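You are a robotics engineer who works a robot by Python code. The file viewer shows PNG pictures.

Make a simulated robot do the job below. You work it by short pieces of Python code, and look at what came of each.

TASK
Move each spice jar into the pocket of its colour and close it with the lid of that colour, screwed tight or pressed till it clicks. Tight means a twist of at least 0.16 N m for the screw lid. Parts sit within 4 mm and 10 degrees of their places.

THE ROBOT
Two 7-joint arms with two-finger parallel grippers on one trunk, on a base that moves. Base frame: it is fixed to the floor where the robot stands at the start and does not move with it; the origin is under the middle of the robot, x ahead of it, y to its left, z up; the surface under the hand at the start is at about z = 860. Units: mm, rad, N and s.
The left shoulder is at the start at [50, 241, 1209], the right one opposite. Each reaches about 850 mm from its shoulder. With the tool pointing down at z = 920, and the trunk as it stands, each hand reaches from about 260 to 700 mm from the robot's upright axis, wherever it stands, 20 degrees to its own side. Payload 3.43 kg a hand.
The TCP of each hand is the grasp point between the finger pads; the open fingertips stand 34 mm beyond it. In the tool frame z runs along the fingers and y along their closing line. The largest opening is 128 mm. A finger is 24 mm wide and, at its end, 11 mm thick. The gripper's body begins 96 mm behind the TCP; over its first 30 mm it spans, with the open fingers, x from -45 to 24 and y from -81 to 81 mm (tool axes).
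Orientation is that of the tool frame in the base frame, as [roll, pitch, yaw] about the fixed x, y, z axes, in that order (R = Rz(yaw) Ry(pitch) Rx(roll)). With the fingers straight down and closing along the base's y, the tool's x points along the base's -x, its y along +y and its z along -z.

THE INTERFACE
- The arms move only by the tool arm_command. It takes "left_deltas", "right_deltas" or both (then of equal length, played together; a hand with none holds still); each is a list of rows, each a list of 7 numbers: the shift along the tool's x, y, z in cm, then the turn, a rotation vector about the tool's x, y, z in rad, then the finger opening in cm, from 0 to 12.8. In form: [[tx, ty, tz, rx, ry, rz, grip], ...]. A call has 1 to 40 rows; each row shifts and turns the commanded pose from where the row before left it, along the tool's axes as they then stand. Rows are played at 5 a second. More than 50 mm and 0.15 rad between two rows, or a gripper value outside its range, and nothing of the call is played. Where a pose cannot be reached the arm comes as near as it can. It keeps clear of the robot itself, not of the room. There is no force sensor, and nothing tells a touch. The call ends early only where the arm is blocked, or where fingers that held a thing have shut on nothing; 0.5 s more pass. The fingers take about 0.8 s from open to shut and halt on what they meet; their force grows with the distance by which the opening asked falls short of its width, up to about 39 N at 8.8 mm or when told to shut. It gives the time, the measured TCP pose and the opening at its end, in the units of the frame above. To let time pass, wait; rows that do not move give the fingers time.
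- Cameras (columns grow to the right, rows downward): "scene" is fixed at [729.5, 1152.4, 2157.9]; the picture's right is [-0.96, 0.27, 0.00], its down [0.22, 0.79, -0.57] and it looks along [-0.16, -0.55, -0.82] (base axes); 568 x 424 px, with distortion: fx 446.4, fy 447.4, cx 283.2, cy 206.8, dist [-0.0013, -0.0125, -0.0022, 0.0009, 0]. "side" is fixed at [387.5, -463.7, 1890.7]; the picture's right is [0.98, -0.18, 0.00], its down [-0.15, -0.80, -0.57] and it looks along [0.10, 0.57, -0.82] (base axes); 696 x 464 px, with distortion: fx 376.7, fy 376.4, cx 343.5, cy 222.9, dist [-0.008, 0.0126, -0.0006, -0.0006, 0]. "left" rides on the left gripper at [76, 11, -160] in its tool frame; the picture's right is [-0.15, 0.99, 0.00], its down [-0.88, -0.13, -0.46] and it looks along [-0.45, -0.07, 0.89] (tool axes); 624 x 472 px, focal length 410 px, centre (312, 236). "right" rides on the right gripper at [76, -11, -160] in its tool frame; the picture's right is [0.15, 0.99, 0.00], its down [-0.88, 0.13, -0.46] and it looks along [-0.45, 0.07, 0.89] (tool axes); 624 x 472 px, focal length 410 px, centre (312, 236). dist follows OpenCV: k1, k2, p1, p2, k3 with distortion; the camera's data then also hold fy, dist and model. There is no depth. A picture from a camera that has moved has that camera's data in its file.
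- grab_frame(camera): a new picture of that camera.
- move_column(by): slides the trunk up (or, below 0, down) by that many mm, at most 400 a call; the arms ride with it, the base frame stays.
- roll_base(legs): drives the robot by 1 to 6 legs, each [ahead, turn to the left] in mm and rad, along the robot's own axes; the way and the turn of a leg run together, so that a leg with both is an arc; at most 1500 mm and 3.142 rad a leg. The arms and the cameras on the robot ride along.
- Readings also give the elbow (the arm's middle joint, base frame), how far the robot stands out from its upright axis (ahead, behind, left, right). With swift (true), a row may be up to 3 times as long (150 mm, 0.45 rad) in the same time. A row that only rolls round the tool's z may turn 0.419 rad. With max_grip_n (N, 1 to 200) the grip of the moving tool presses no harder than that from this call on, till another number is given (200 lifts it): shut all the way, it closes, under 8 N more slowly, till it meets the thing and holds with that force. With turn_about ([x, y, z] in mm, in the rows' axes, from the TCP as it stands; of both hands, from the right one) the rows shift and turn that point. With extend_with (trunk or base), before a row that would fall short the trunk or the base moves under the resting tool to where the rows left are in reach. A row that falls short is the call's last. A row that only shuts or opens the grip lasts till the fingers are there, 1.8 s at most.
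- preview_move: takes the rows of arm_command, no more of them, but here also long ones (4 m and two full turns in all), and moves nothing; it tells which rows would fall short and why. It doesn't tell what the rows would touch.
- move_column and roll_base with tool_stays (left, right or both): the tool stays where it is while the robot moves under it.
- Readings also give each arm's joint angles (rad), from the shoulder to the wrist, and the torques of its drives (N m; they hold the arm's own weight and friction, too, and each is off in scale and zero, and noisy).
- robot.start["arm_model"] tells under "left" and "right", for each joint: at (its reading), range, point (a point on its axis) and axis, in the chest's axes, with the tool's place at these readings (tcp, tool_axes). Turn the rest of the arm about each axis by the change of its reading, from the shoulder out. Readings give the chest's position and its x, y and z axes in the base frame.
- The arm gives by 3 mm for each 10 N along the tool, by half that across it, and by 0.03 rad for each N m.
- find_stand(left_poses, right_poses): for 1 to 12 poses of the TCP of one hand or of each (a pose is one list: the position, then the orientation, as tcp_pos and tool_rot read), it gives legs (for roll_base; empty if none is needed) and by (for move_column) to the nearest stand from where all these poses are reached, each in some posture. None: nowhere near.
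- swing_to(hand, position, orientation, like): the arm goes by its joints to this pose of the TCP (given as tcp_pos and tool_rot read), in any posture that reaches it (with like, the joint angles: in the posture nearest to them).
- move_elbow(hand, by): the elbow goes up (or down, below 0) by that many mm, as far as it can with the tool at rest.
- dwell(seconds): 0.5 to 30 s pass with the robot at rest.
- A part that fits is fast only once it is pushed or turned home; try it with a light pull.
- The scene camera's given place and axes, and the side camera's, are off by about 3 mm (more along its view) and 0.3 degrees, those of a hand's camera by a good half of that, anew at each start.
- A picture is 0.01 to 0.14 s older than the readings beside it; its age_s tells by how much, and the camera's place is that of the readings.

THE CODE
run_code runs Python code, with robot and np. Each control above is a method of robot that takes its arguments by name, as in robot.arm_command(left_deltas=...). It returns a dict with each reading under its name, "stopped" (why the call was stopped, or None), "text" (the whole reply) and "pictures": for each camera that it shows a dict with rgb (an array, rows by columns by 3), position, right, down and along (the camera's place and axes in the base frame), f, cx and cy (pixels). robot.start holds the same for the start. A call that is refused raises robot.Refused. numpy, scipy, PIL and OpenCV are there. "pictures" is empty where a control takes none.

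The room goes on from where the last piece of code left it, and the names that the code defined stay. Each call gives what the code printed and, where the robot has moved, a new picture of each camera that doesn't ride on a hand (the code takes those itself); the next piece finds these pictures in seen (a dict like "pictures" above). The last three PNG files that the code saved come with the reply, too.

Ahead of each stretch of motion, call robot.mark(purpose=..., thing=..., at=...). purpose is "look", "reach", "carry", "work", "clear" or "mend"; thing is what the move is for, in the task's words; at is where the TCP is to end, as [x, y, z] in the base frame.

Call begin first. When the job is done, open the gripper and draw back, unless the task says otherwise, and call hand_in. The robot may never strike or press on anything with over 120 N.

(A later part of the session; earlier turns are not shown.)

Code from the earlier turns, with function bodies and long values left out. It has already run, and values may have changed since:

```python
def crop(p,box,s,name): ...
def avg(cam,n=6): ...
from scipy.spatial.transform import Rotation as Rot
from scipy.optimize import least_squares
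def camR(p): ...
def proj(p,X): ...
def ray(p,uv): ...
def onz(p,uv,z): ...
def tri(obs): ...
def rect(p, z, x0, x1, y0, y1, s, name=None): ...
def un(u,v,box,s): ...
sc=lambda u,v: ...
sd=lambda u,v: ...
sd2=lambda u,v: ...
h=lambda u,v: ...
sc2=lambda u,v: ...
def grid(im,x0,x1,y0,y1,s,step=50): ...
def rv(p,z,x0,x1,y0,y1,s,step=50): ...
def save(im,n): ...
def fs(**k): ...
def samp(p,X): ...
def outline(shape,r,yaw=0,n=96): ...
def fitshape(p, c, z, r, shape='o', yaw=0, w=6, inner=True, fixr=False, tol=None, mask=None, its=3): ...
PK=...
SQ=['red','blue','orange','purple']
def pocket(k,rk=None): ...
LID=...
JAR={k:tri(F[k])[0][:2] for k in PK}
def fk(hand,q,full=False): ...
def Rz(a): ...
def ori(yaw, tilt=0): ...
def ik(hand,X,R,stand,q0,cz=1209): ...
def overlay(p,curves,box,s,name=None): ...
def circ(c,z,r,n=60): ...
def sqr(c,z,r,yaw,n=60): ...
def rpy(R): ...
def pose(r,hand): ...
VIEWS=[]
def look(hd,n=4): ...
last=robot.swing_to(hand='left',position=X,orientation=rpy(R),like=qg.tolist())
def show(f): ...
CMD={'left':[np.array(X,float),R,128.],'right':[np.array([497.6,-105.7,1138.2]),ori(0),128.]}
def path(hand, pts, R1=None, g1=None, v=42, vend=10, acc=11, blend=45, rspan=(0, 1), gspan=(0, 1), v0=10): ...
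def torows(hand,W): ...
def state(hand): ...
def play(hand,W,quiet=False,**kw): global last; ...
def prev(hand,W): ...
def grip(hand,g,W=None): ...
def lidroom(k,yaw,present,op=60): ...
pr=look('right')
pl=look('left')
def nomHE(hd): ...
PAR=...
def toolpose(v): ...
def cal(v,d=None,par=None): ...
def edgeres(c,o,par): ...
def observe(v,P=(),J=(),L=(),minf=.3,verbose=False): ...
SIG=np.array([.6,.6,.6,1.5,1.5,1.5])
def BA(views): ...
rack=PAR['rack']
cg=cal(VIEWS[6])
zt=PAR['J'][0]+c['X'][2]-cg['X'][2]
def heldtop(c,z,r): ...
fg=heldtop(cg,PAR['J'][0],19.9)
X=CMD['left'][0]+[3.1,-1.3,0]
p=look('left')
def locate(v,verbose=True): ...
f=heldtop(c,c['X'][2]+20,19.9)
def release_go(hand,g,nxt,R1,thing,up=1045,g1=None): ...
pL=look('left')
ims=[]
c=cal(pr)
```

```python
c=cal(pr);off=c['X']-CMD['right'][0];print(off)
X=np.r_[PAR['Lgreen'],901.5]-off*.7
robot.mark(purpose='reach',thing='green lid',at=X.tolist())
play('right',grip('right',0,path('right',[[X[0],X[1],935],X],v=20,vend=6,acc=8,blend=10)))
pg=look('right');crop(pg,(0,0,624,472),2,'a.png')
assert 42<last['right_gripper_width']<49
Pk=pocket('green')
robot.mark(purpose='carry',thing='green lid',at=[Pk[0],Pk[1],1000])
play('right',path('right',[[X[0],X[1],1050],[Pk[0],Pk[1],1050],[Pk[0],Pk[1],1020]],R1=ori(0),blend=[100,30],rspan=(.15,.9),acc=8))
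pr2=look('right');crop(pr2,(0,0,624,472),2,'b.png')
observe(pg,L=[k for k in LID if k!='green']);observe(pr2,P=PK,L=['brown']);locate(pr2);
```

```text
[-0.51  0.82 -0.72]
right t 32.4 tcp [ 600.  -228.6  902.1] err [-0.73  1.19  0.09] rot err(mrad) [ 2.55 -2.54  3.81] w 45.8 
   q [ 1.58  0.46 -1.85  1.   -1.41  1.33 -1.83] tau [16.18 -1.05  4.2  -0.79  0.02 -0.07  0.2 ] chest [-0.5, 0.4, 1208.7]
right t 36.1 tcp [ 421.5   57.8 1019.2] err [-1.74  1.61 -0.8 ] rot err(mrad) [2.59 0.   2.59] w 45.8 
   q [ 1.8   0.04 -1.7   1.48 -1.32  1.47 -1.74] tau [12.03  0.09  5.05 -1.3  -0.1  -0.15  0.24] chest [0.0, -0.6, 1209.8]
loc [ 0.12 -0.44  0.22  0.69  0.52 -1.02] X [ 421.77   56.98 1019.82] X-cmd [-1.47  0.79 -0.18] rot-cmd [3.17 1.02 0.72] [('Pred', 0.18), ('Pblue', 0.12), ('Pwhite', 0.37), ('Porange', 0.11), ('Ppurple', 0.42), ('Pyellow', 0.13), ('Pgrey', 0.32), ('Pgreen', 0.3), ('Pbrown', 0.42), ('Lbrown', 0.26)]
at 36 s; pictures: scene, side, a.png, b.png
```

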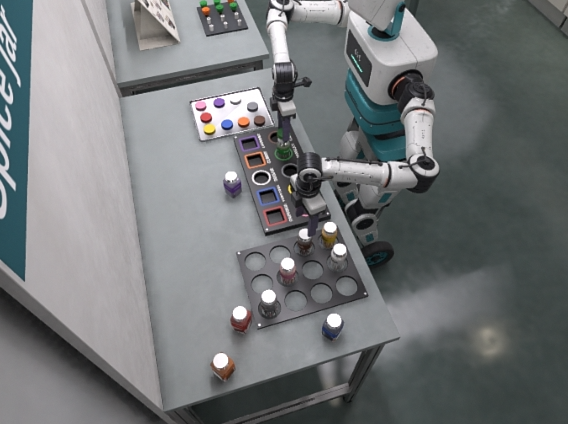

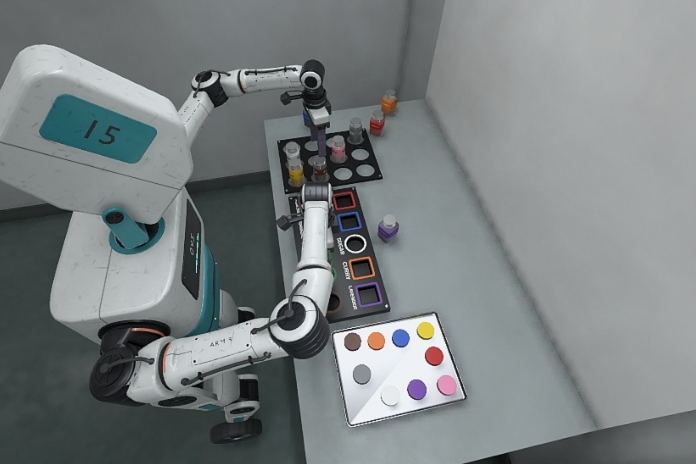

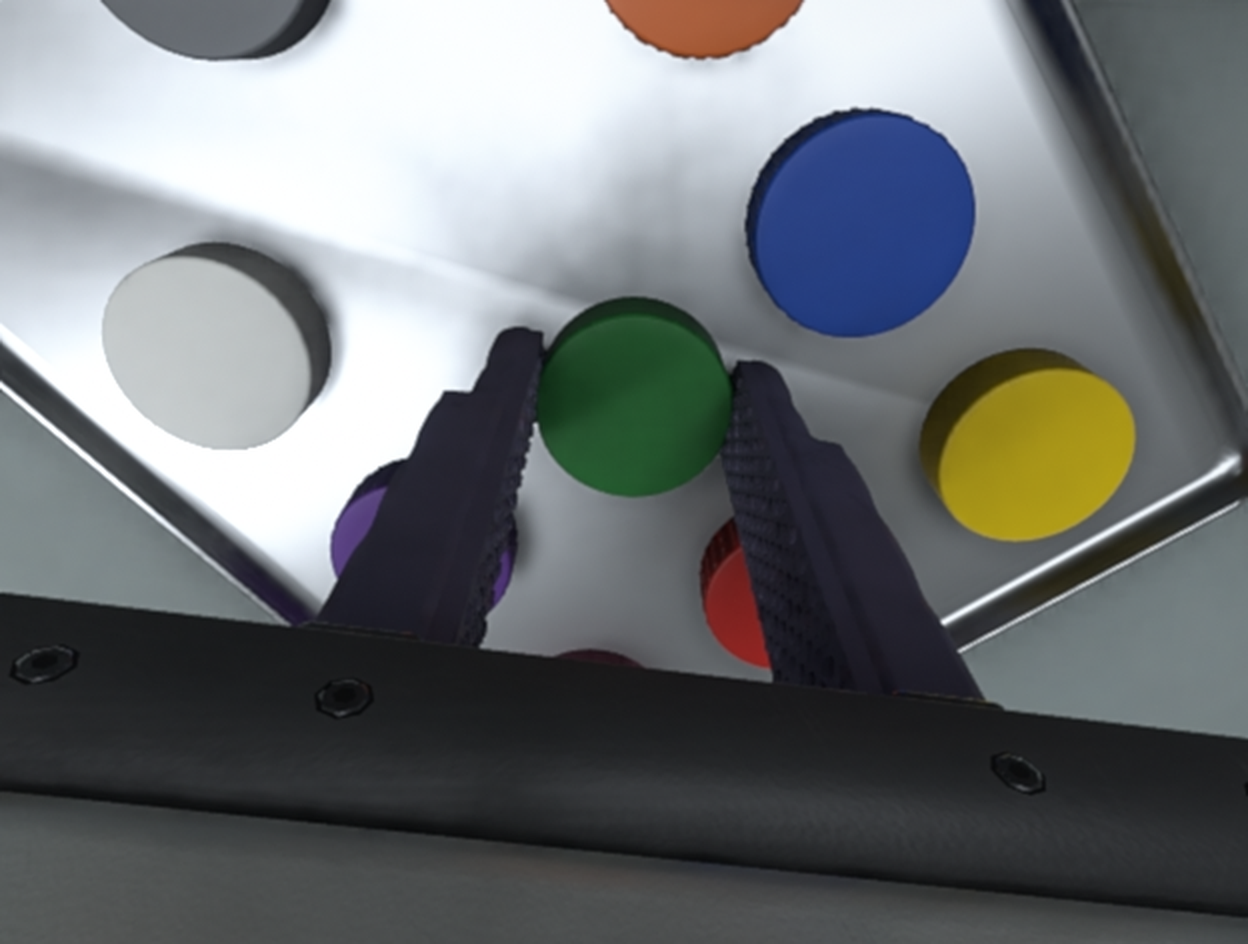

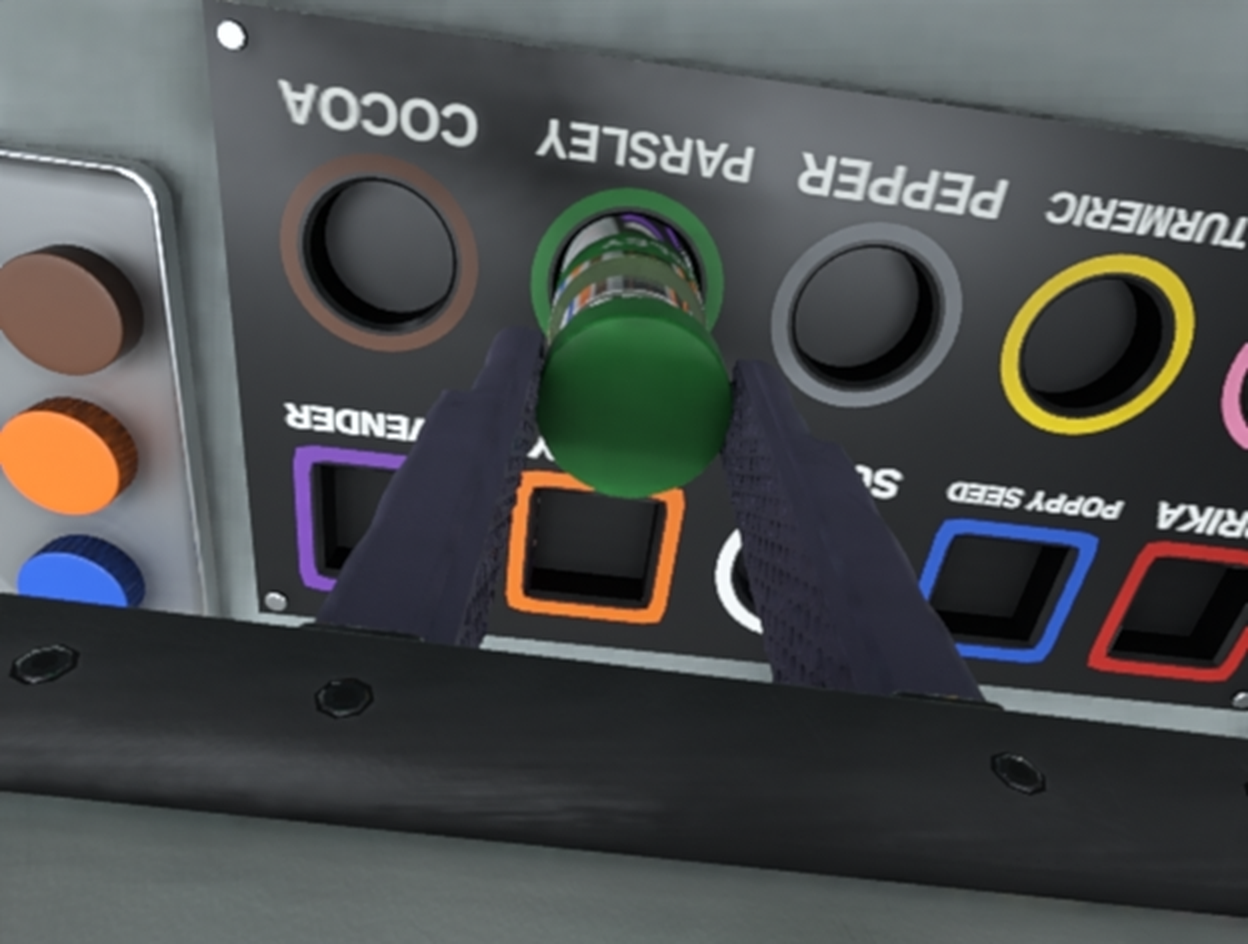

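```python
import io,contextlib
def BAq(views):
    b=io.StringIO()
    with contextlib.redirect_stdout(b): BA(views)
    for k in ('he_left','he_right','rack','rP','J','L'): print(k,PAR[k])
    global rack; rack=PAR['rack']
for v in VIEWS:
    c=cal(v);v['obs']=[o for o in v['obs'] if np.sqrt(np.mean(edgeres(c,o,PAR)**2))*.4<(.55 if 'd' in v else 9)]
BAq(VIEWS)
c=cal(pr2);cg=cal(pg)
dzl=cg['X'][2]-PAR['L'][0];print('lid top below tcp',dzl)
for cc in (cg,c):
    f=fitshape(cc,cc['X'],cc['X'][2]-dzl,23.3,w=2.5,tol=.25);print(cc['X'],show(f),cc['R'].T@(np.r_[f['c'],f['z']]-cc['X']))
Pk=pocket('green');print(Pk)
zj=PAR['J'][0]+5
overlay(c,[circ(f['c'],f['z'],23.3),circ(f['c'],f['z']-15.5,23.3),circ(Pk,zj,20),circ(Pk,zj-25,23.4),circ(Pk,Pk[2],23.4),circ(Pk,Pk[2],34.8)],(245,80,395,260),7,'a.png');
```

```text
he_left [ 1.27  2.49 -2.13 -1.59 -0.39 -0.99  0.96]
he_right [-1.98 -1.9   2.14 -2.06  1.61  0.89 -0.21]
rack [476.73 145.55 885.24   0.02  55.98  88.06]
rP [34.8]
J [957.78  19.89]
L [880.43  23.25]
lid top below tcp 21.19272409945745
[ 599.76 -228.9   901.63] [ 600.17 -229.21] z 880.4 r 23.07 frac 0.71 rms 0.10 [-0.51  0.02 21.19]
[ 421.47   57.23 1020.  ] [422.22  57.23] z 998.8 r 23.14 frac 0.55 rms 0.10 [-0.79 -0.08 21.19]
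[422.62  56.33 885.24]
at 36 s; pictures: a.png
```

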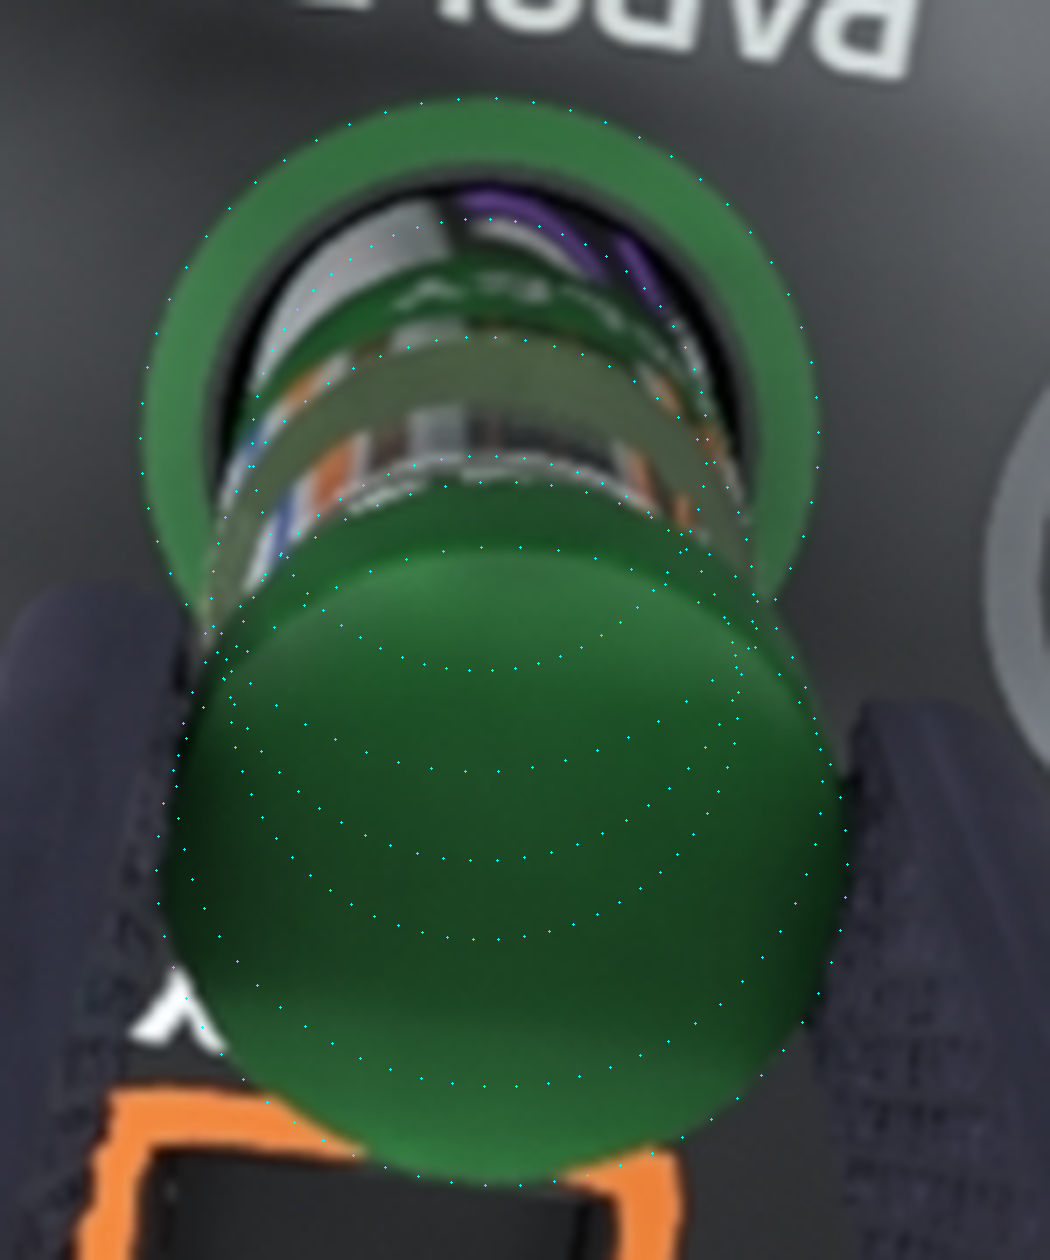

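```python
def clean(v):
    c=locate(v,False);v['obs']=[o for o in v['obs'] if np.sqrt(np.mean(edgeres(c,o,PAR)**2))*.4<.55];return locate(v,False)
def lidstate(name=None,n=2):
    v=look('right',n);observe(v,P=PK);c=clean(v)
    f=fitshape(c,c['X'],c['X'][2]-dzl,23.2,w=2.5,tol=.25)
    print('   cmd z %.1f'%CMD['right'][0][2],'tcp',c['X'],'nobs',len(v['obs']),'lid',show(f),'in hand',None if f is None else c['R'].T@(np.r_[f['c'],f['z']]-c['X']))
    return v,c,f
X=CMD['right'][0]+[.5,-.8,0]
robot.mark(purpose='work',thing='green lid',at=[X[0],X[1],986])
play('right',path('right',[[X[0],X[1],1008],[X[0],X[1],988]],v=9,vend=4,acc=4,blend=5,v0=6))
s1=lidstate()
play('right',path('right',[[X[0],X[1],982]],v=3,vend=4,acc=4,v0=5))
s2=lidstate()
save(np.hstack([overlay(s[1],[],(235,80,405,270),4.5) for s in (s1,s2)]),'a.png')
```

```text
right t 37.3 tcp [422.4  56.8 988.1] err [-1.34  1.41  0.1 ] rot err(mrad) [2.59 0.   0.59] w 45.8 
   q [ 1.75  0.04 -1.74  1.49 -1.37  1.42 -1.73] tau [11.84 -0.41  4.77 -0.65 -0.04 -0.06  0.21] chest [-0.1, -0.6, 1209.9]
   cmd z 988.0 tcp [422.29  55.92 988.77] nobs 8 lid [422.91  55.98] z 967.6 r 23.05 frac 0.57 rms 0.13 in hand [-0.63  0.02 21.19]
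right t 38.1 tcp [422.6  56.6 987.7] err [-1.14  1.21  5.7 ] rot err(mrad) [ 2.59 -2.    0.6 ] w 45.8 
   q [ 1.75  0.04 -1.74  1.48 -1.38  1.42 -1.73] tau [ 8.02 -1.74  1.48 -0.35 -0.09 -0.35  0.17] chest [-0.7, -0.1, 1210.2]
   cmd z 982.0 tcp [422.39  56.43 987.69] nobs 7 lid [423.    56.49] z 966.5 r 23.08 frac 0.55 rms 0.13 in hand [-0.59  0.02 21.19]
at 38 s; pictures: scene, side, a.png
```

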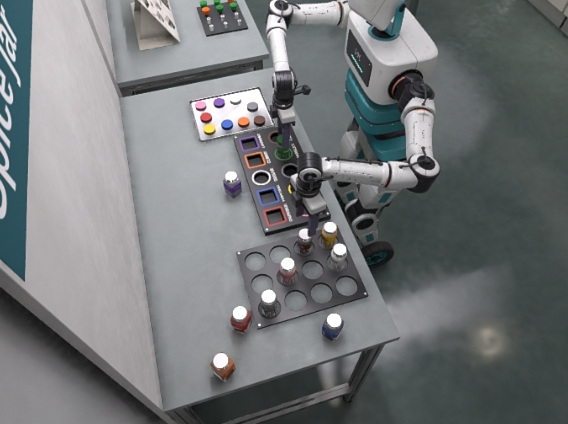

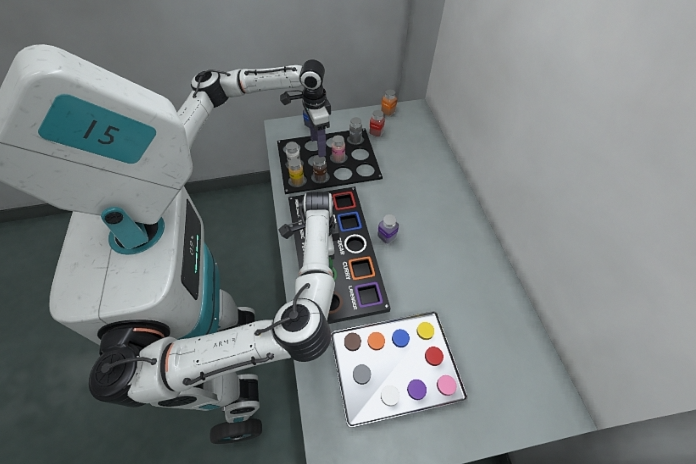

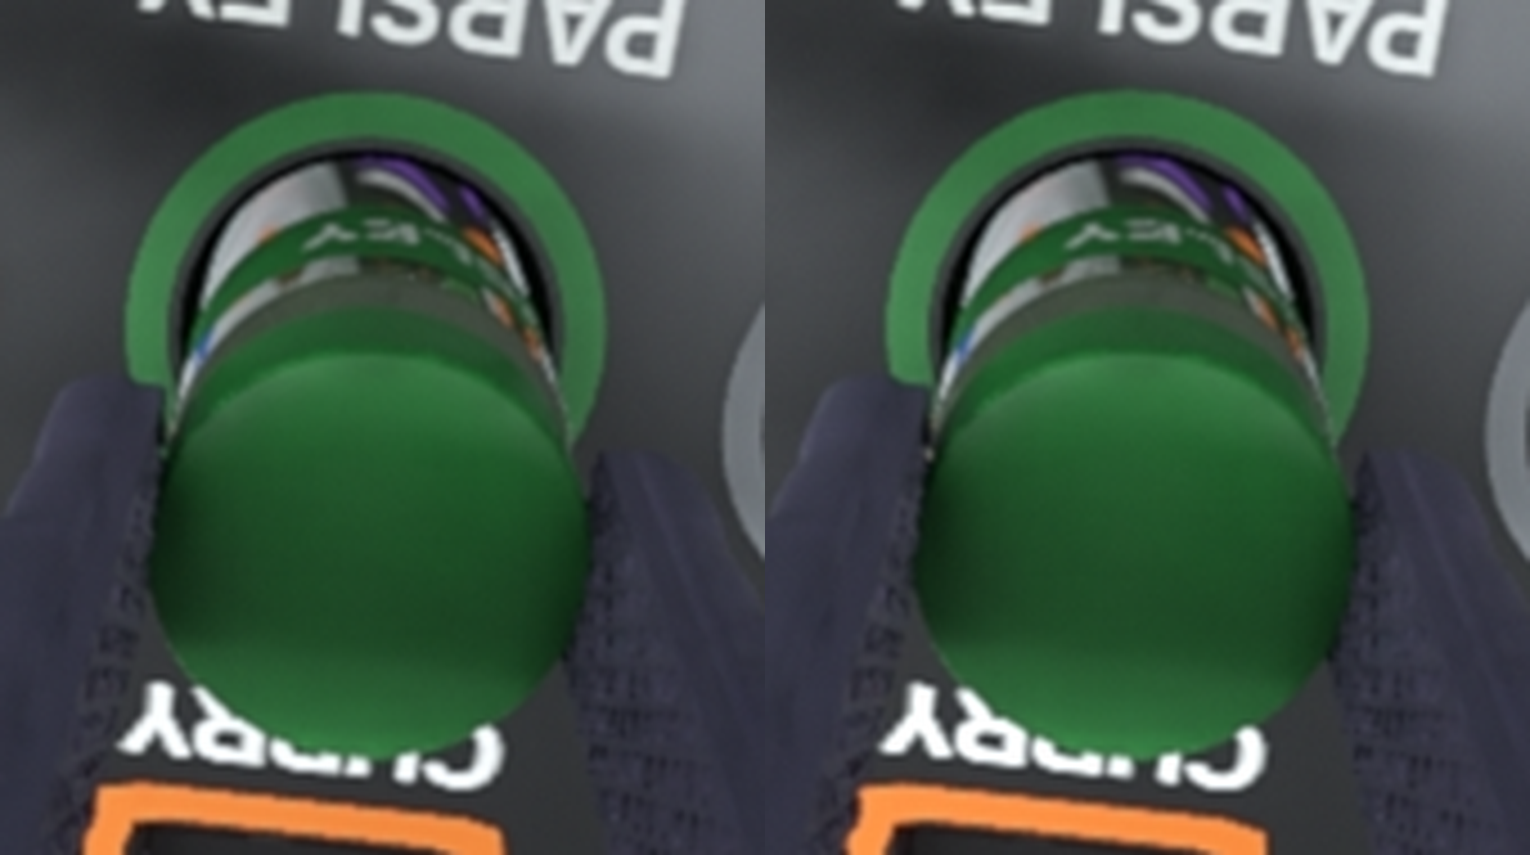

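```python
play('right',path('right',[[X[0],X[1],974]],v=3,vend=4,acc=4,v0=5))
s3=lidstate()
save(np.hstack([overlay(s[1],[],(235,80,405,270),4.5) for s in (s2,s3)]),'a.png')
```

```text
right t 38.9 tcp [422.5  56.6 987.7] err [-1.24  1.21 13.7 ] rot err(mrad) [ 2.59 -2.    0.6 ] w 45.8 
   q [ 1.75  0.04 -1.74  1.48 -1.38  1.42 -1.73] tau [ 3.02 -2.3  -2.05  0.14 -0.22 -0.42  0.23] chest [-1.6, -0.1, 1210.2]
   cmd z 974.0 tcp [422.34  56.32 987.64] nobs 7 lid [422.99  56.42] z 966.4 r 23.04 frac 0.56 rms 0.13 in hand [-0.6   0.02 21.19]
at 39 s; pictures: scene, side, a.png
```

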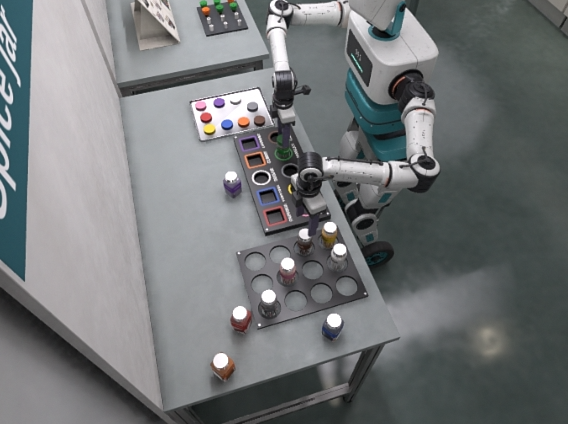

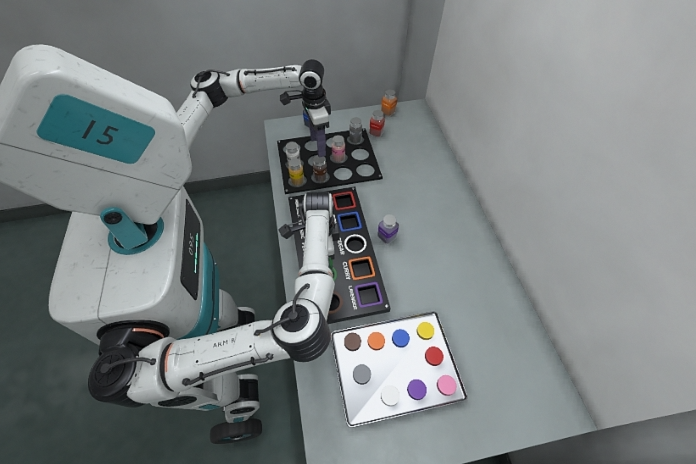

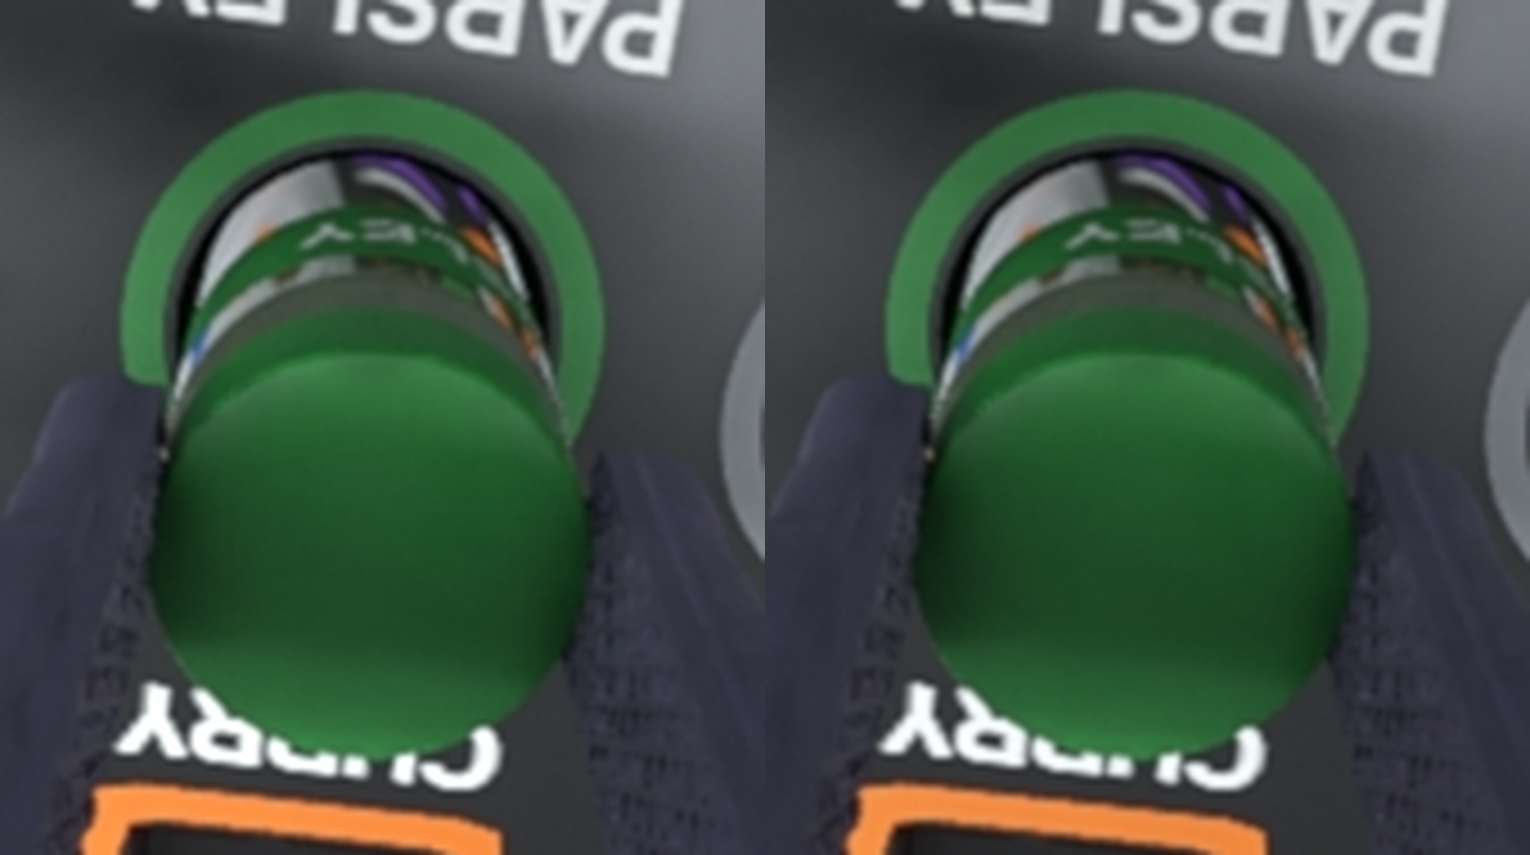

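```python
robot.mark(purpose='work',thing='green lid',at=[X[0],X[1],994])
play('right',path('right',[[X[0],X[1],994]],v=6,vend=4,acc=4,v0=8))
s4=lidstate()
def jarprofile(sa,sb):
    # shift (px) of the jar's side between two pictures; 0 when the jar rides with the hand
    out=[]
    for s in (sa,sb):
        out.append(s[1]['f32'])
    c=sa[1];f=sa[2];a=c['R'][:,0].copy();a[2]=0;b=c['R'][:,1]
    res=[];zs=np.arange(f['z']-62,f['z']-24,.5);an=np.linspace(-1,1,21)
    Pn=np.array([np.r_[f['c'],0]+23.4*(a*np.cos(t)+b*np.sin(t)) for t in an])[:,None]+zs[None,:,None]*np.array([0,0,1.])
    v0,_=samp(c,Pn);c2=dict(c);c2['f32']=out[1]
    ds=np.arange(-3,10.1,.5)
    e=[np.abs(samp(c2,Pn-[0,0,d])[0]-v0).mean() for d in ds]
    print('   hand rose %.1f, jar fell behind by %.1f mm'%(sb[1]['X'][2]-c['X'][2],ds[int(np.argmin(e))]),np.round(e[::2],1))
    return ds[int(np.argmin(e))]
jarprofile(s3,s4)
save(np.hstack([overlay(s[1],[],(235,80,405,270),4.5) for s in (s3,s4)]),'a.png')
```

```text
right t 40.1 tcp [423.3  55.5 993.1] err [-0.44  0.11 -0.9 ] rot err(mrad) [2.59 0.   2.59] w 45.8 
   q [ 1.76  0.05 -1.73  1.49 -1.37  1.44 -1.73] tau [14.02  0.92  6.01 -0.53 -0.04 -0.04  0.18] chest [0.0, 0.5, 1210.0]
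   cmd z 994.0 tcp [422.26  55.4  993.66] nobs 7 lid [422.81  55.45] z 972.5 r 22.98 frac 0.50 rms 0.11 in hand [-0.6  -0.   21.19]
   hand rose 6.0, jar fell behind by 0.0 mm [10.8  7.7  4.5  2.7  5.5  9.2 13.  16.5 19.8 22.8 25.4 27.5 29.3 30.5]
at 40 s; pictures: scene, side, a.png
```

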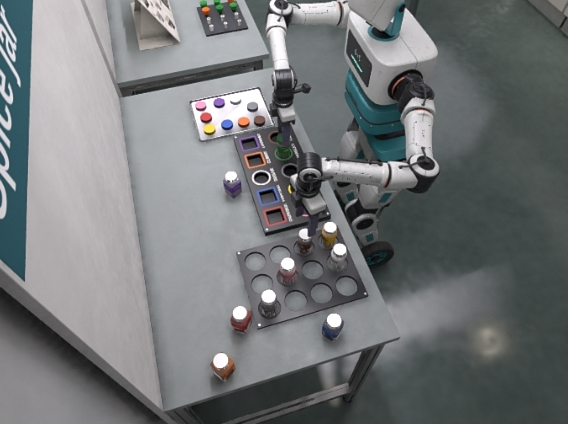

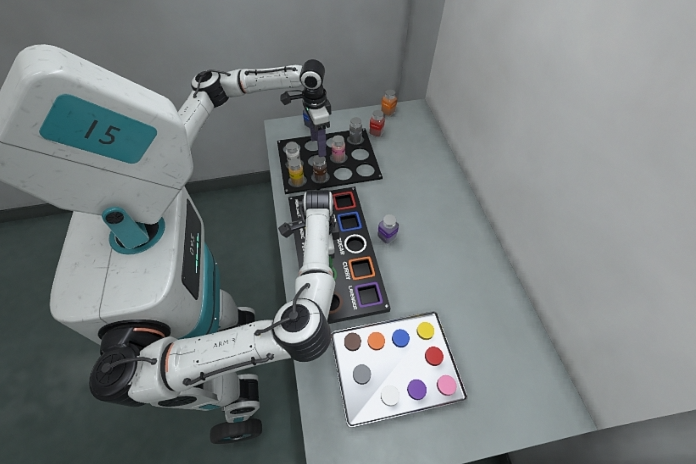

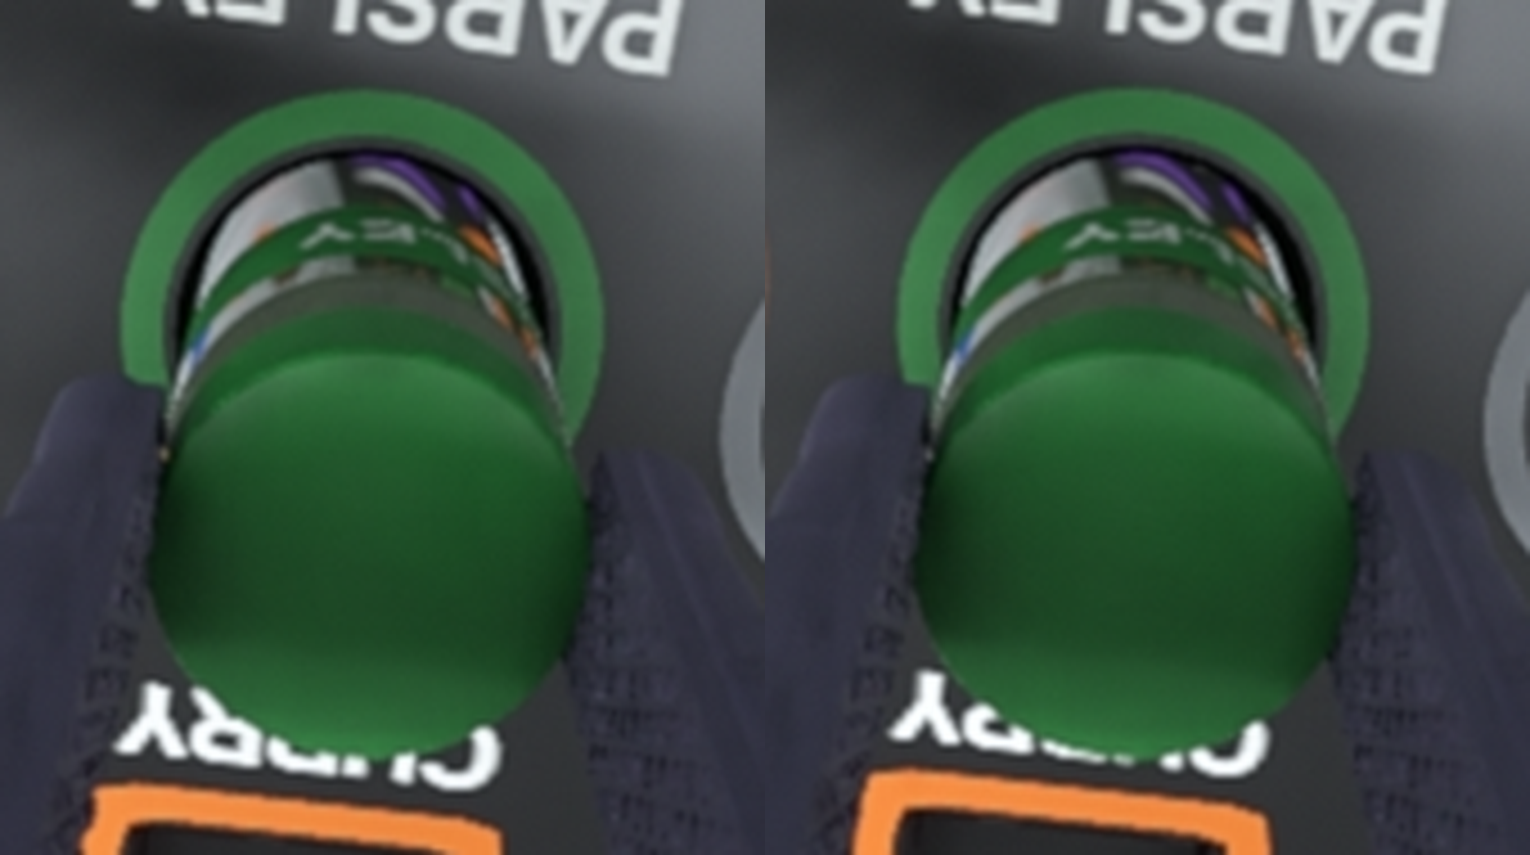

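```python
play('right',path('right',[[X[0],X[1],986]],v=4,vend=4,acc=4,v0=6))
release_go('right',60,[602,-299.5,965],ori(-50),('green lid','purple lid'),up=1050)
pR=look('right');crop(pR,(0,0,624,472),2,'b.png')
TRAY=[k for k in LID if k!='green']
def take_jar(k,xy,yaw,R1=None):
    global pjg,pjh
    X=np.r_[xy,938.]
    robot.mark(purpose='reach',thing=k+' spice jar',at=X.tolist())
    play('left',grip('left',0,path('left',[[X[0],X[1],1005],X],v=28,vend=8,acc=9,blend=12)))
    assert 43<last['left_gripper_width']<50
    pjg=look('left',2)
    Pk=pocket(k)
    robot.mark(purpose='carry',thing=k+' spice jar',at=[Pk[0],Pk[1],942])
    pts=[[X[0],X[1],1072],[Pk[0]+.7,Pk[1],1072],[Pk[0]+.7,Pk[1],982]]
    L=np.linalg.norm(np.diff(np.array([X]+pts),axis=0),axis=1)
    play('left',path('left',pts,R1=ori(yaw) if R1 is None else R1,blend=[32,32],rspan=(L[0]/L.sum()*.7,1-L[2]/L.sum()*.7),acc=8,v0=6))
    pjh=look('left');observe(pjh,P=PK);return aim_jar(k)
def aim_jar(k):
    c=clean(pjh);cg=cal(pjg);zt=c['X'][2]+20.2;Pk=pocket(k)
    f=heldtop(c,zt,20.3)
    print('nobs',len(pjh['obs']),'tcp',c['X'],'jar',show(f),'in hand',c['R'].T@(np.r_[f['c'],zt]-c['X']),'shift',Pk[:2]-f['c'],'rot-cmd',1000*Rot.from_matrix(c['R']@CMD['left'][1].T).as_rotvec())
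    if k in SQ:
        ya=np.arctan2(c['R'][1,1],c['R'][0,1]);cv=[sqr(f['c'],zt-96,23.4,ya),sqr(f['c'],zt-25,23.4,ya),sqr(Pk,Pk[2],34.8,rack[3])]
    else: cv=[circ(f['c'],zt-96,23.4),circ(f['c'],zt-25,23.4),circ(Pk,Pk[2],34.8)]
    overlay(c,[circ(f['c'],zt,20)]+cv,(100,30,530,350),3,'a.png')
    return Pk[:2]-f['c']
sh=take_jar('brown',PAR['Jbrown']-(cal(pL)['X']-CMD['left'][0])[:2]*.7,-15)
```

```text
right t 40.9 tcp [422.   56.  987.9] err [-1.74  0.61  1.9 ] rot err(mrad) [2.59 0.   0.59] w 45.8 
   q [ 1.75  0.04 -1.74  1.49 -1.38  1.43 -1.73] tau [12.03  0.57  4.64 -0.51 -0.04 -0.03  0.23] chest [-0.3, 0.5, 1210.2]
right t 45.2 tcp [ 600.  -299.7  963.1] err [-2.  -0.2 -1.9] rot err(mrad) [ 6.02 -0.94  3.06] w 59.6 
   q [ 1.68  0.58 -1.85  1.   -1.37  1.44 -1.88] tau [15.7  -0.96  4.71 -0.71 -0.09 -0.04  0.25] chest [0.0, 0.5, 1210.1]
left t 48.3 tcp [465.8 461.8 937.3] err [-1.4  -0.09 -0.7 ] rot err(mrad) [-1.74  0.71 -6.94] w 47.3 
   q [ 1.5   1.23 -1.59  1.5   1.55 -1.48  0.45] tau [15.58  0.84  7.64 -0.09 -0.06 -0.06 -0.07] chest [-0.1, 0.5, 1210.1]
left t 53.1 tcp [423.9 -31.7 981.4] err [-1.27  0.02 -0.6 ] rot err(mrad) [ 2.5  -0.67 -0.79] w 47.3 
   q [ 1.6   0.13 -1.58  1.55  1.6  -1.57  1.16] tau [20.89  0.53  8.35  0.15 -0.01  0.04 -0.04] chest [0.1, 0.5, 1210.2]
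nobs 5 tcp [424.15 -32.95 981.68] jar [425.52 -32.06] z 1001.9 r 20.49 frac 0.36 rms 0.09 in hand [ -1.07   1.28 -20.2 ] shift [-1.05  0.35] rot-cmd [ 3.96  0.14 -0.04]
at 53 s; pictures: scene, side, b.png, a.png
```

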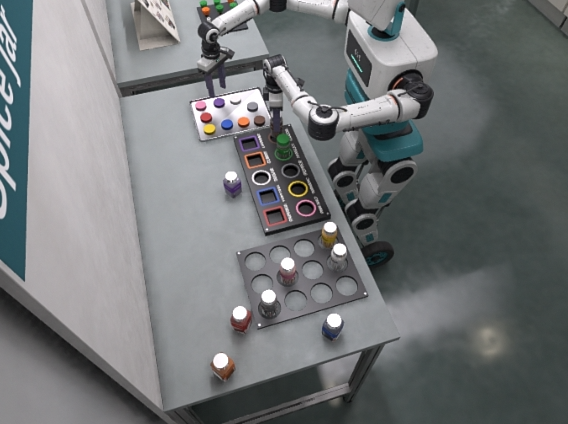

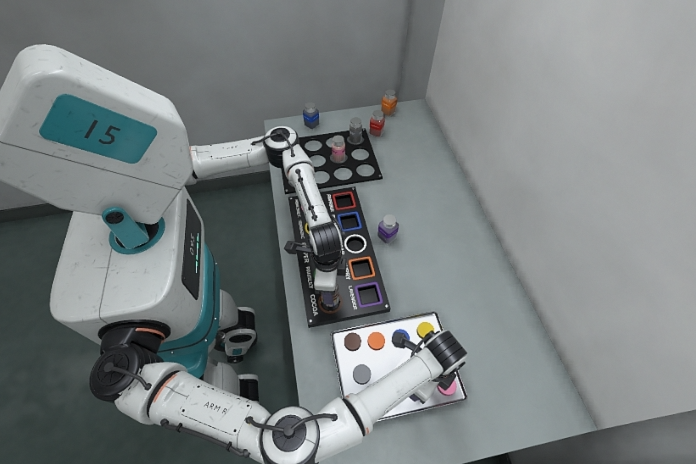

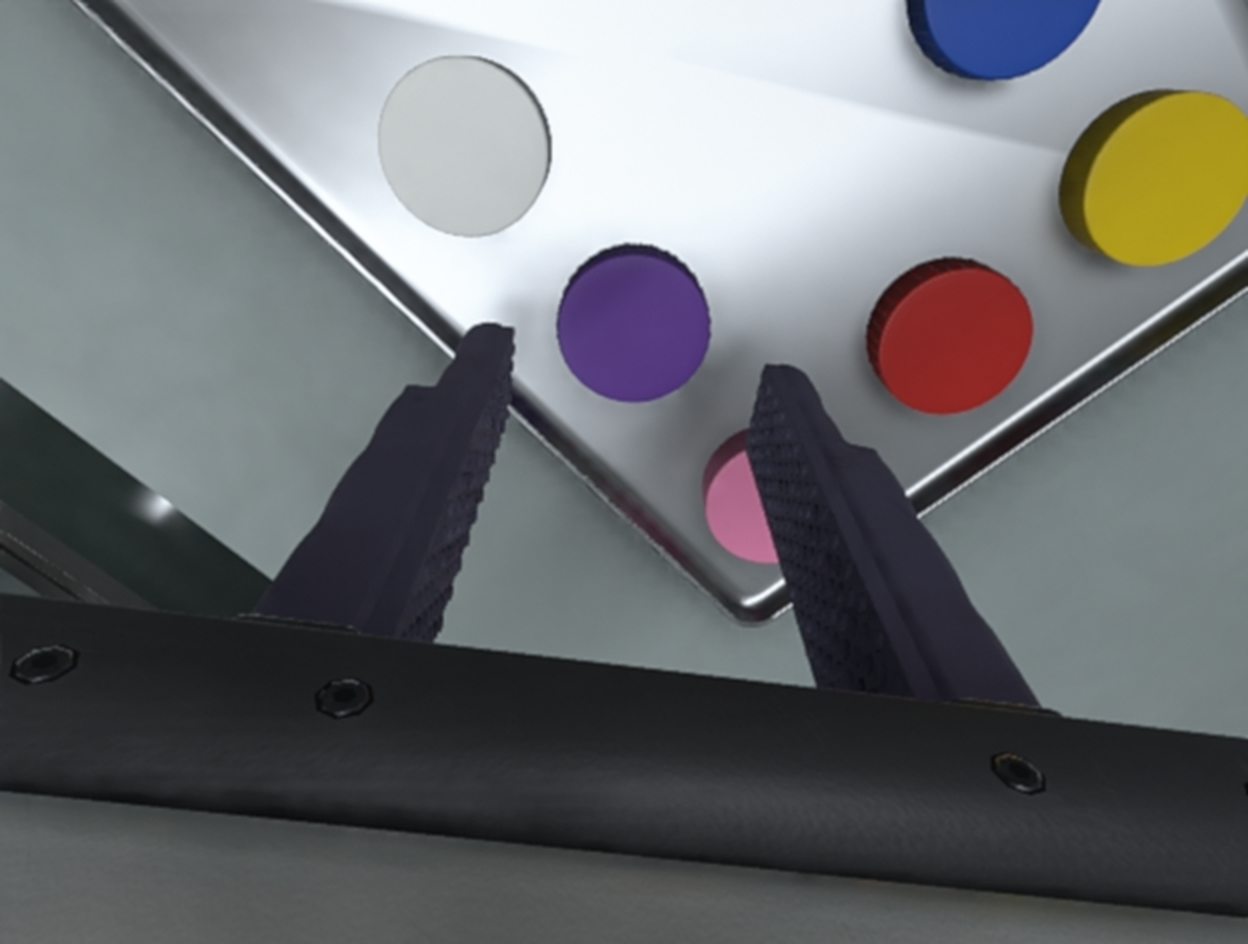

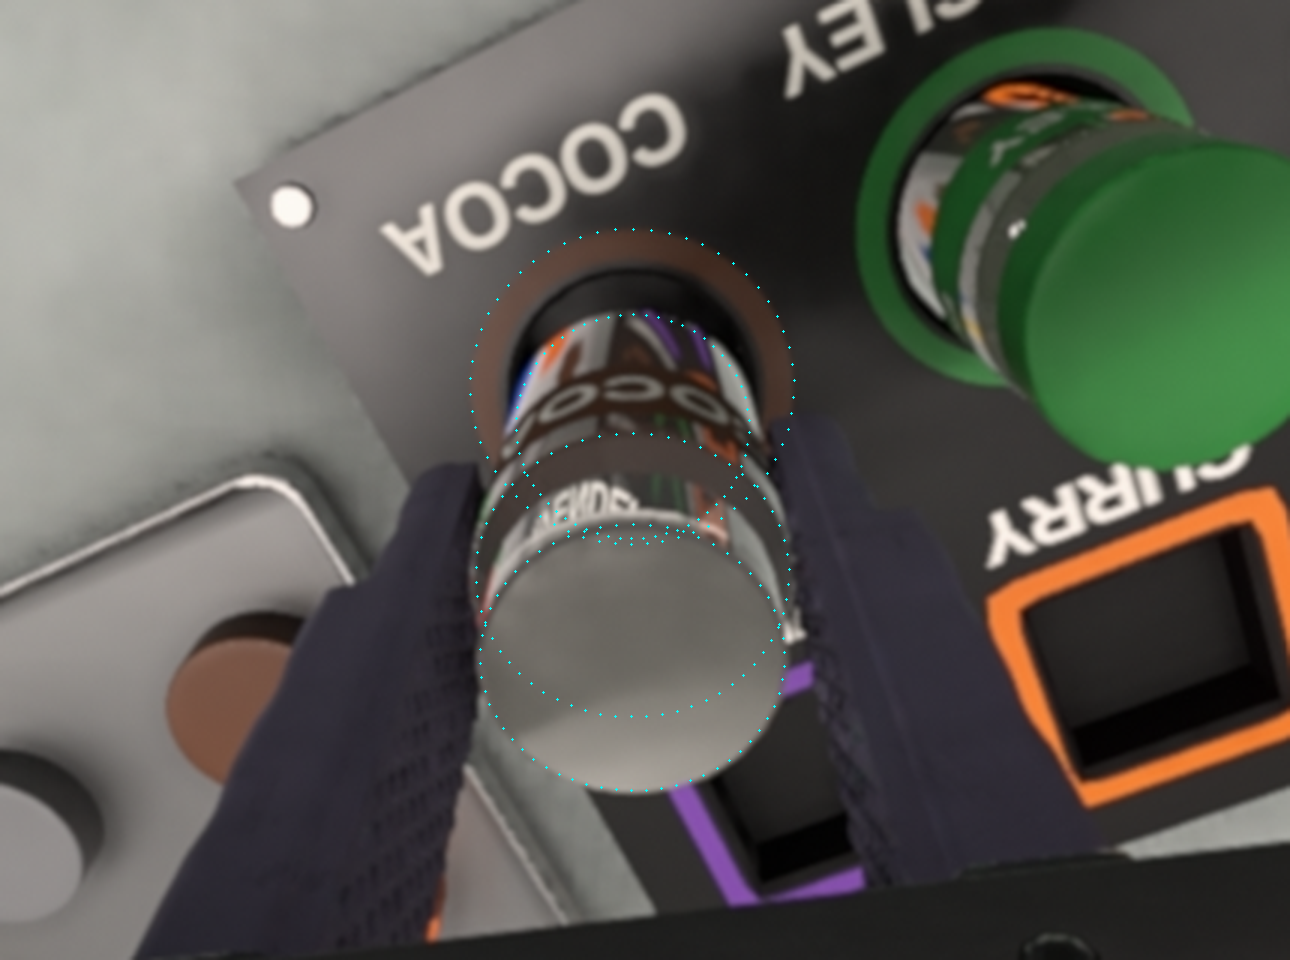

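```python
def seat_jar(k,sh,z=941,R1=None):
    X=CMD['left'][0]+np.r_[sh,0]
    robot.mark(purpose='carry',thing=k+' spice jar',at=[X[0],X[1],z+1])
    play('left',path('left',[[X[0],X[1],X[2]-12],[X[0],X[1],z]],R1=R1,rspan=(0,.3),v=12,vend=5,acc=5,blend=6))
    assert last['left_tcp_pos'][2]<z+3.5
seat_jar('brown',sh)
f=fitshape(cal(VIEWS[0]),[641,165],PAR['J'][0],19.9,w=3);print(show(f));JAR['purple']=f['c']
xy=f['c']
r=robot.preview_move(left_deltas=torows('left',[[np.r_[CMD['left'][0][:2],1045],ori(-15),68],[np.r_[xy,1045],ori(34),68],[np.r_[xy,938],ori(34),68],[np.r_[pocket('purple')[:2],982],ori(1.1),68]]));print(r['text'])
assert r['text'].startswith('every row')
release_go('left',68,[xy[0],xy[1],1030],ori(34),('brown spice jar','purple spice jar'),g1=74)
pL=look('left');observe(pL,P=PK);c=locate(pL)
f=fitshape(c,xy,PAR['J'][0],19.9,w=3);print(show(f))
overlay(c,[circ(f['c'],f['z'],20),sqr(f['c'],f['z']-25,23.4,np.radians(34)),sqr(f['c'],862,23.4,np.radians(34))],(230,60,400,230),6,'a.png');
```

```text
left t 54.3 tcp [422.9 -31.2 942.2] err [-1.22  0.17  1.2 ] rot err(mrad) [ 2.5  -0.67 -0.79] w 47.3 
   q [ 1.55  0.13 -1.64  1.55  1.55 -1.5   1.16] tau [18.4  -0.43  7.05 -0.52 -0.02  0.24 -0.1 ] chest [-0.5, 0.6, 1207.9]
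[642.49 168.03] z 957.8 r 19.05 frac 0.75 rms 0.20
every row is in reach
left t 58.1 tcp [ 640.2  168.1 1028.2] err [-2.29  0.07 -1.8 ] rot err(mrad) [-0.07  1.16 -3.82] w 75.2 
   q [ 1.67  0.14 -1.57  0.54  1.61 -1.66  0.99] tau [26.7   0.6   3.79  0.08 -0.05  0.05 -0.07] chest [0.1, 1.1, 1209.6]
loc [ 1.01 -0.3   0.7   0.1  -0.14  0.87] X [ 641.3   167.49 1029.2 ] X-cmd [-1.19 -0.54 -0.8 ] rot-cmd [-0.56  0.91 -2.6 ] [('Pred', 0.12), ('Pblue', 0.13), ('Pwhite', 0.07)]
[642.46 168.27] z 957.8 r 19.60 frac 0.95 rms 0.14
at 58 s; pictures: scene, side, a.png
```

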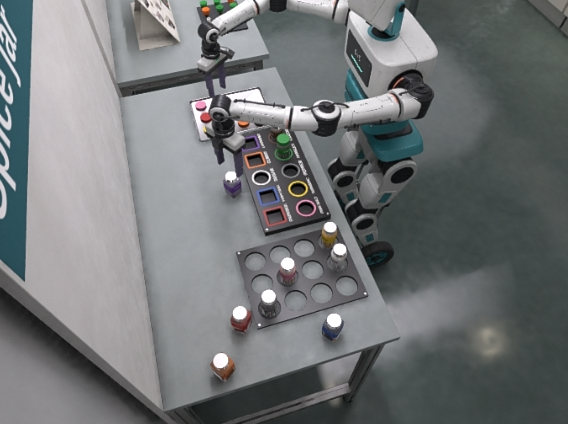

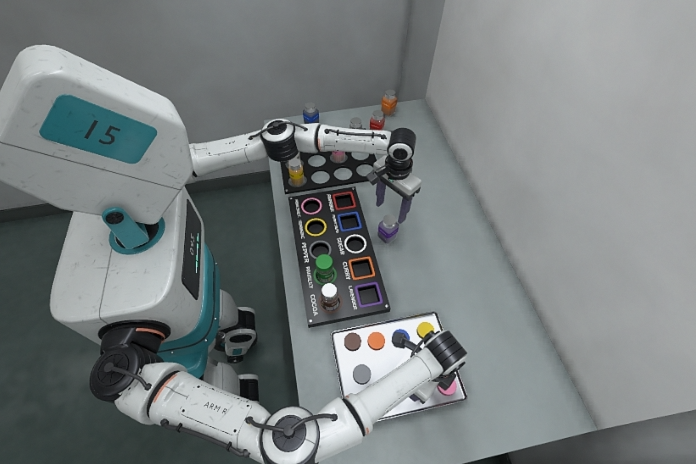

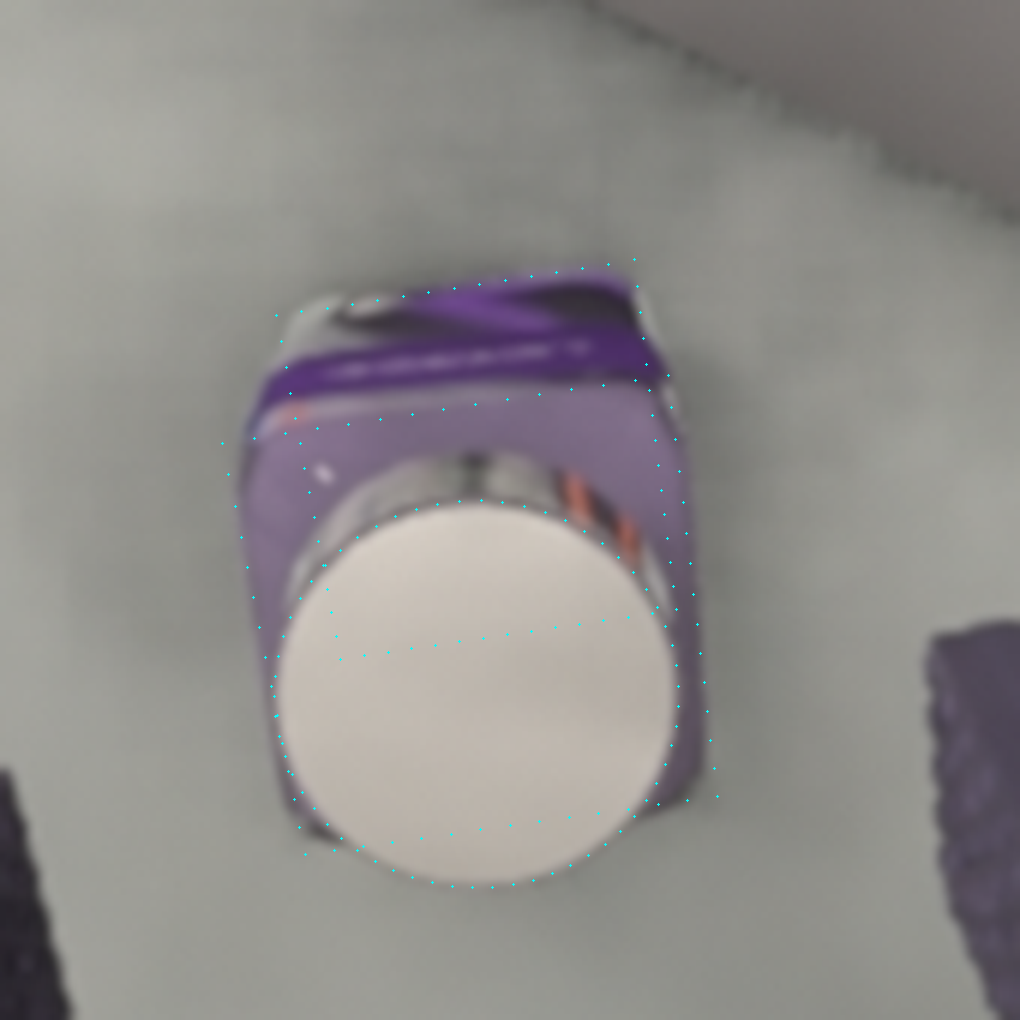

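```python
def take_jar(k,xy,yaw,up=1072,gyaw=None,via=[]):
    global pjg,pjh
    X=np.r_[xy,938.]
    robot.mark(purpose='reach',thing=k+' spice jar',at=X.tolist())
    play('left',grip('left',0,path('left',[[X[0],X[1],1003],X],R1=None if gyaw is None else ori(gyaw),rspan=(0,.4),v=28,vend=8,acc=9,blend=12)))
    assert 43<last['left_gripper_width']<50
    pjg=look('left',2)
    Pk=pocket(k)
    robot.mark(purpose='carry',thing=k+' spice jar',at=[Pk[0],Pk[1],942])
    pts=[[X[0],X[1],up]]+via+[[Pk[0]+.5,Pk[1],up],[Pk[0]+.5,Pk[1],980]]
    L=np.linalg.norm(np.diff(np.array([X]+pts),axis=0),axis=1)
    play('left',path('left',pts,R1=ori(yaw),blend=[32]+[100]*len(via)+[32],rspan=(L[0]/L.sum()*.7,1-L[-1]/L.sum()*.7),acc=8,v0=6))
    pjh=look('left');observe(pjh,P=PK);return aim_jar(k)
RY=np.degrees(rack[3])
sh=take_jar('purple',f['c']-(c['X']-CMD['left'][0])[:2]*.7,RY,up=1005,gyaw=35.5)
```

```text
left t 60.7 tcp [642.2 168.8 938.3] err [-1.09  0.15  0.3 ] rot err(mrad) [ 1.3   0.92 -4.  ] w 48.8 
   q [ 1.51  0.14 -1.56  0.54  1.54 -1.52  1.01] tau [26.32 -0.46  3.83 -0.08 -0.03 -0.14 -0.14] chest [0.1, 1.0, 1209.6]
left t 63.6 tcp [536.  -29.3 979.3] err [-0.91  0.06 -0.7 ] rot err(mrad) [-0.38 -1.01  3.5 ] w 48.8 
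   q [ 1.59 -0.02 -1.59  0.99  1.6  -1.56  1.04] tau [24.56 -0.33  7.02 -0.56 -0.08  0.06 -0.13] chest [0.8, -0.2, 1211.2]
nobs 3 tcp [535.25 -30.02 978.89] jar [534.35 -28.7 ] z 999.1 r 20.53 frac 0.44 rms 0.06 in hand [  0.88   1.34 -20.2 ] shift [ 2.06 -0.66] rot-cmd [0.08 0.48 2.43]
at 64 s; pictures: scene, side, a.png
```

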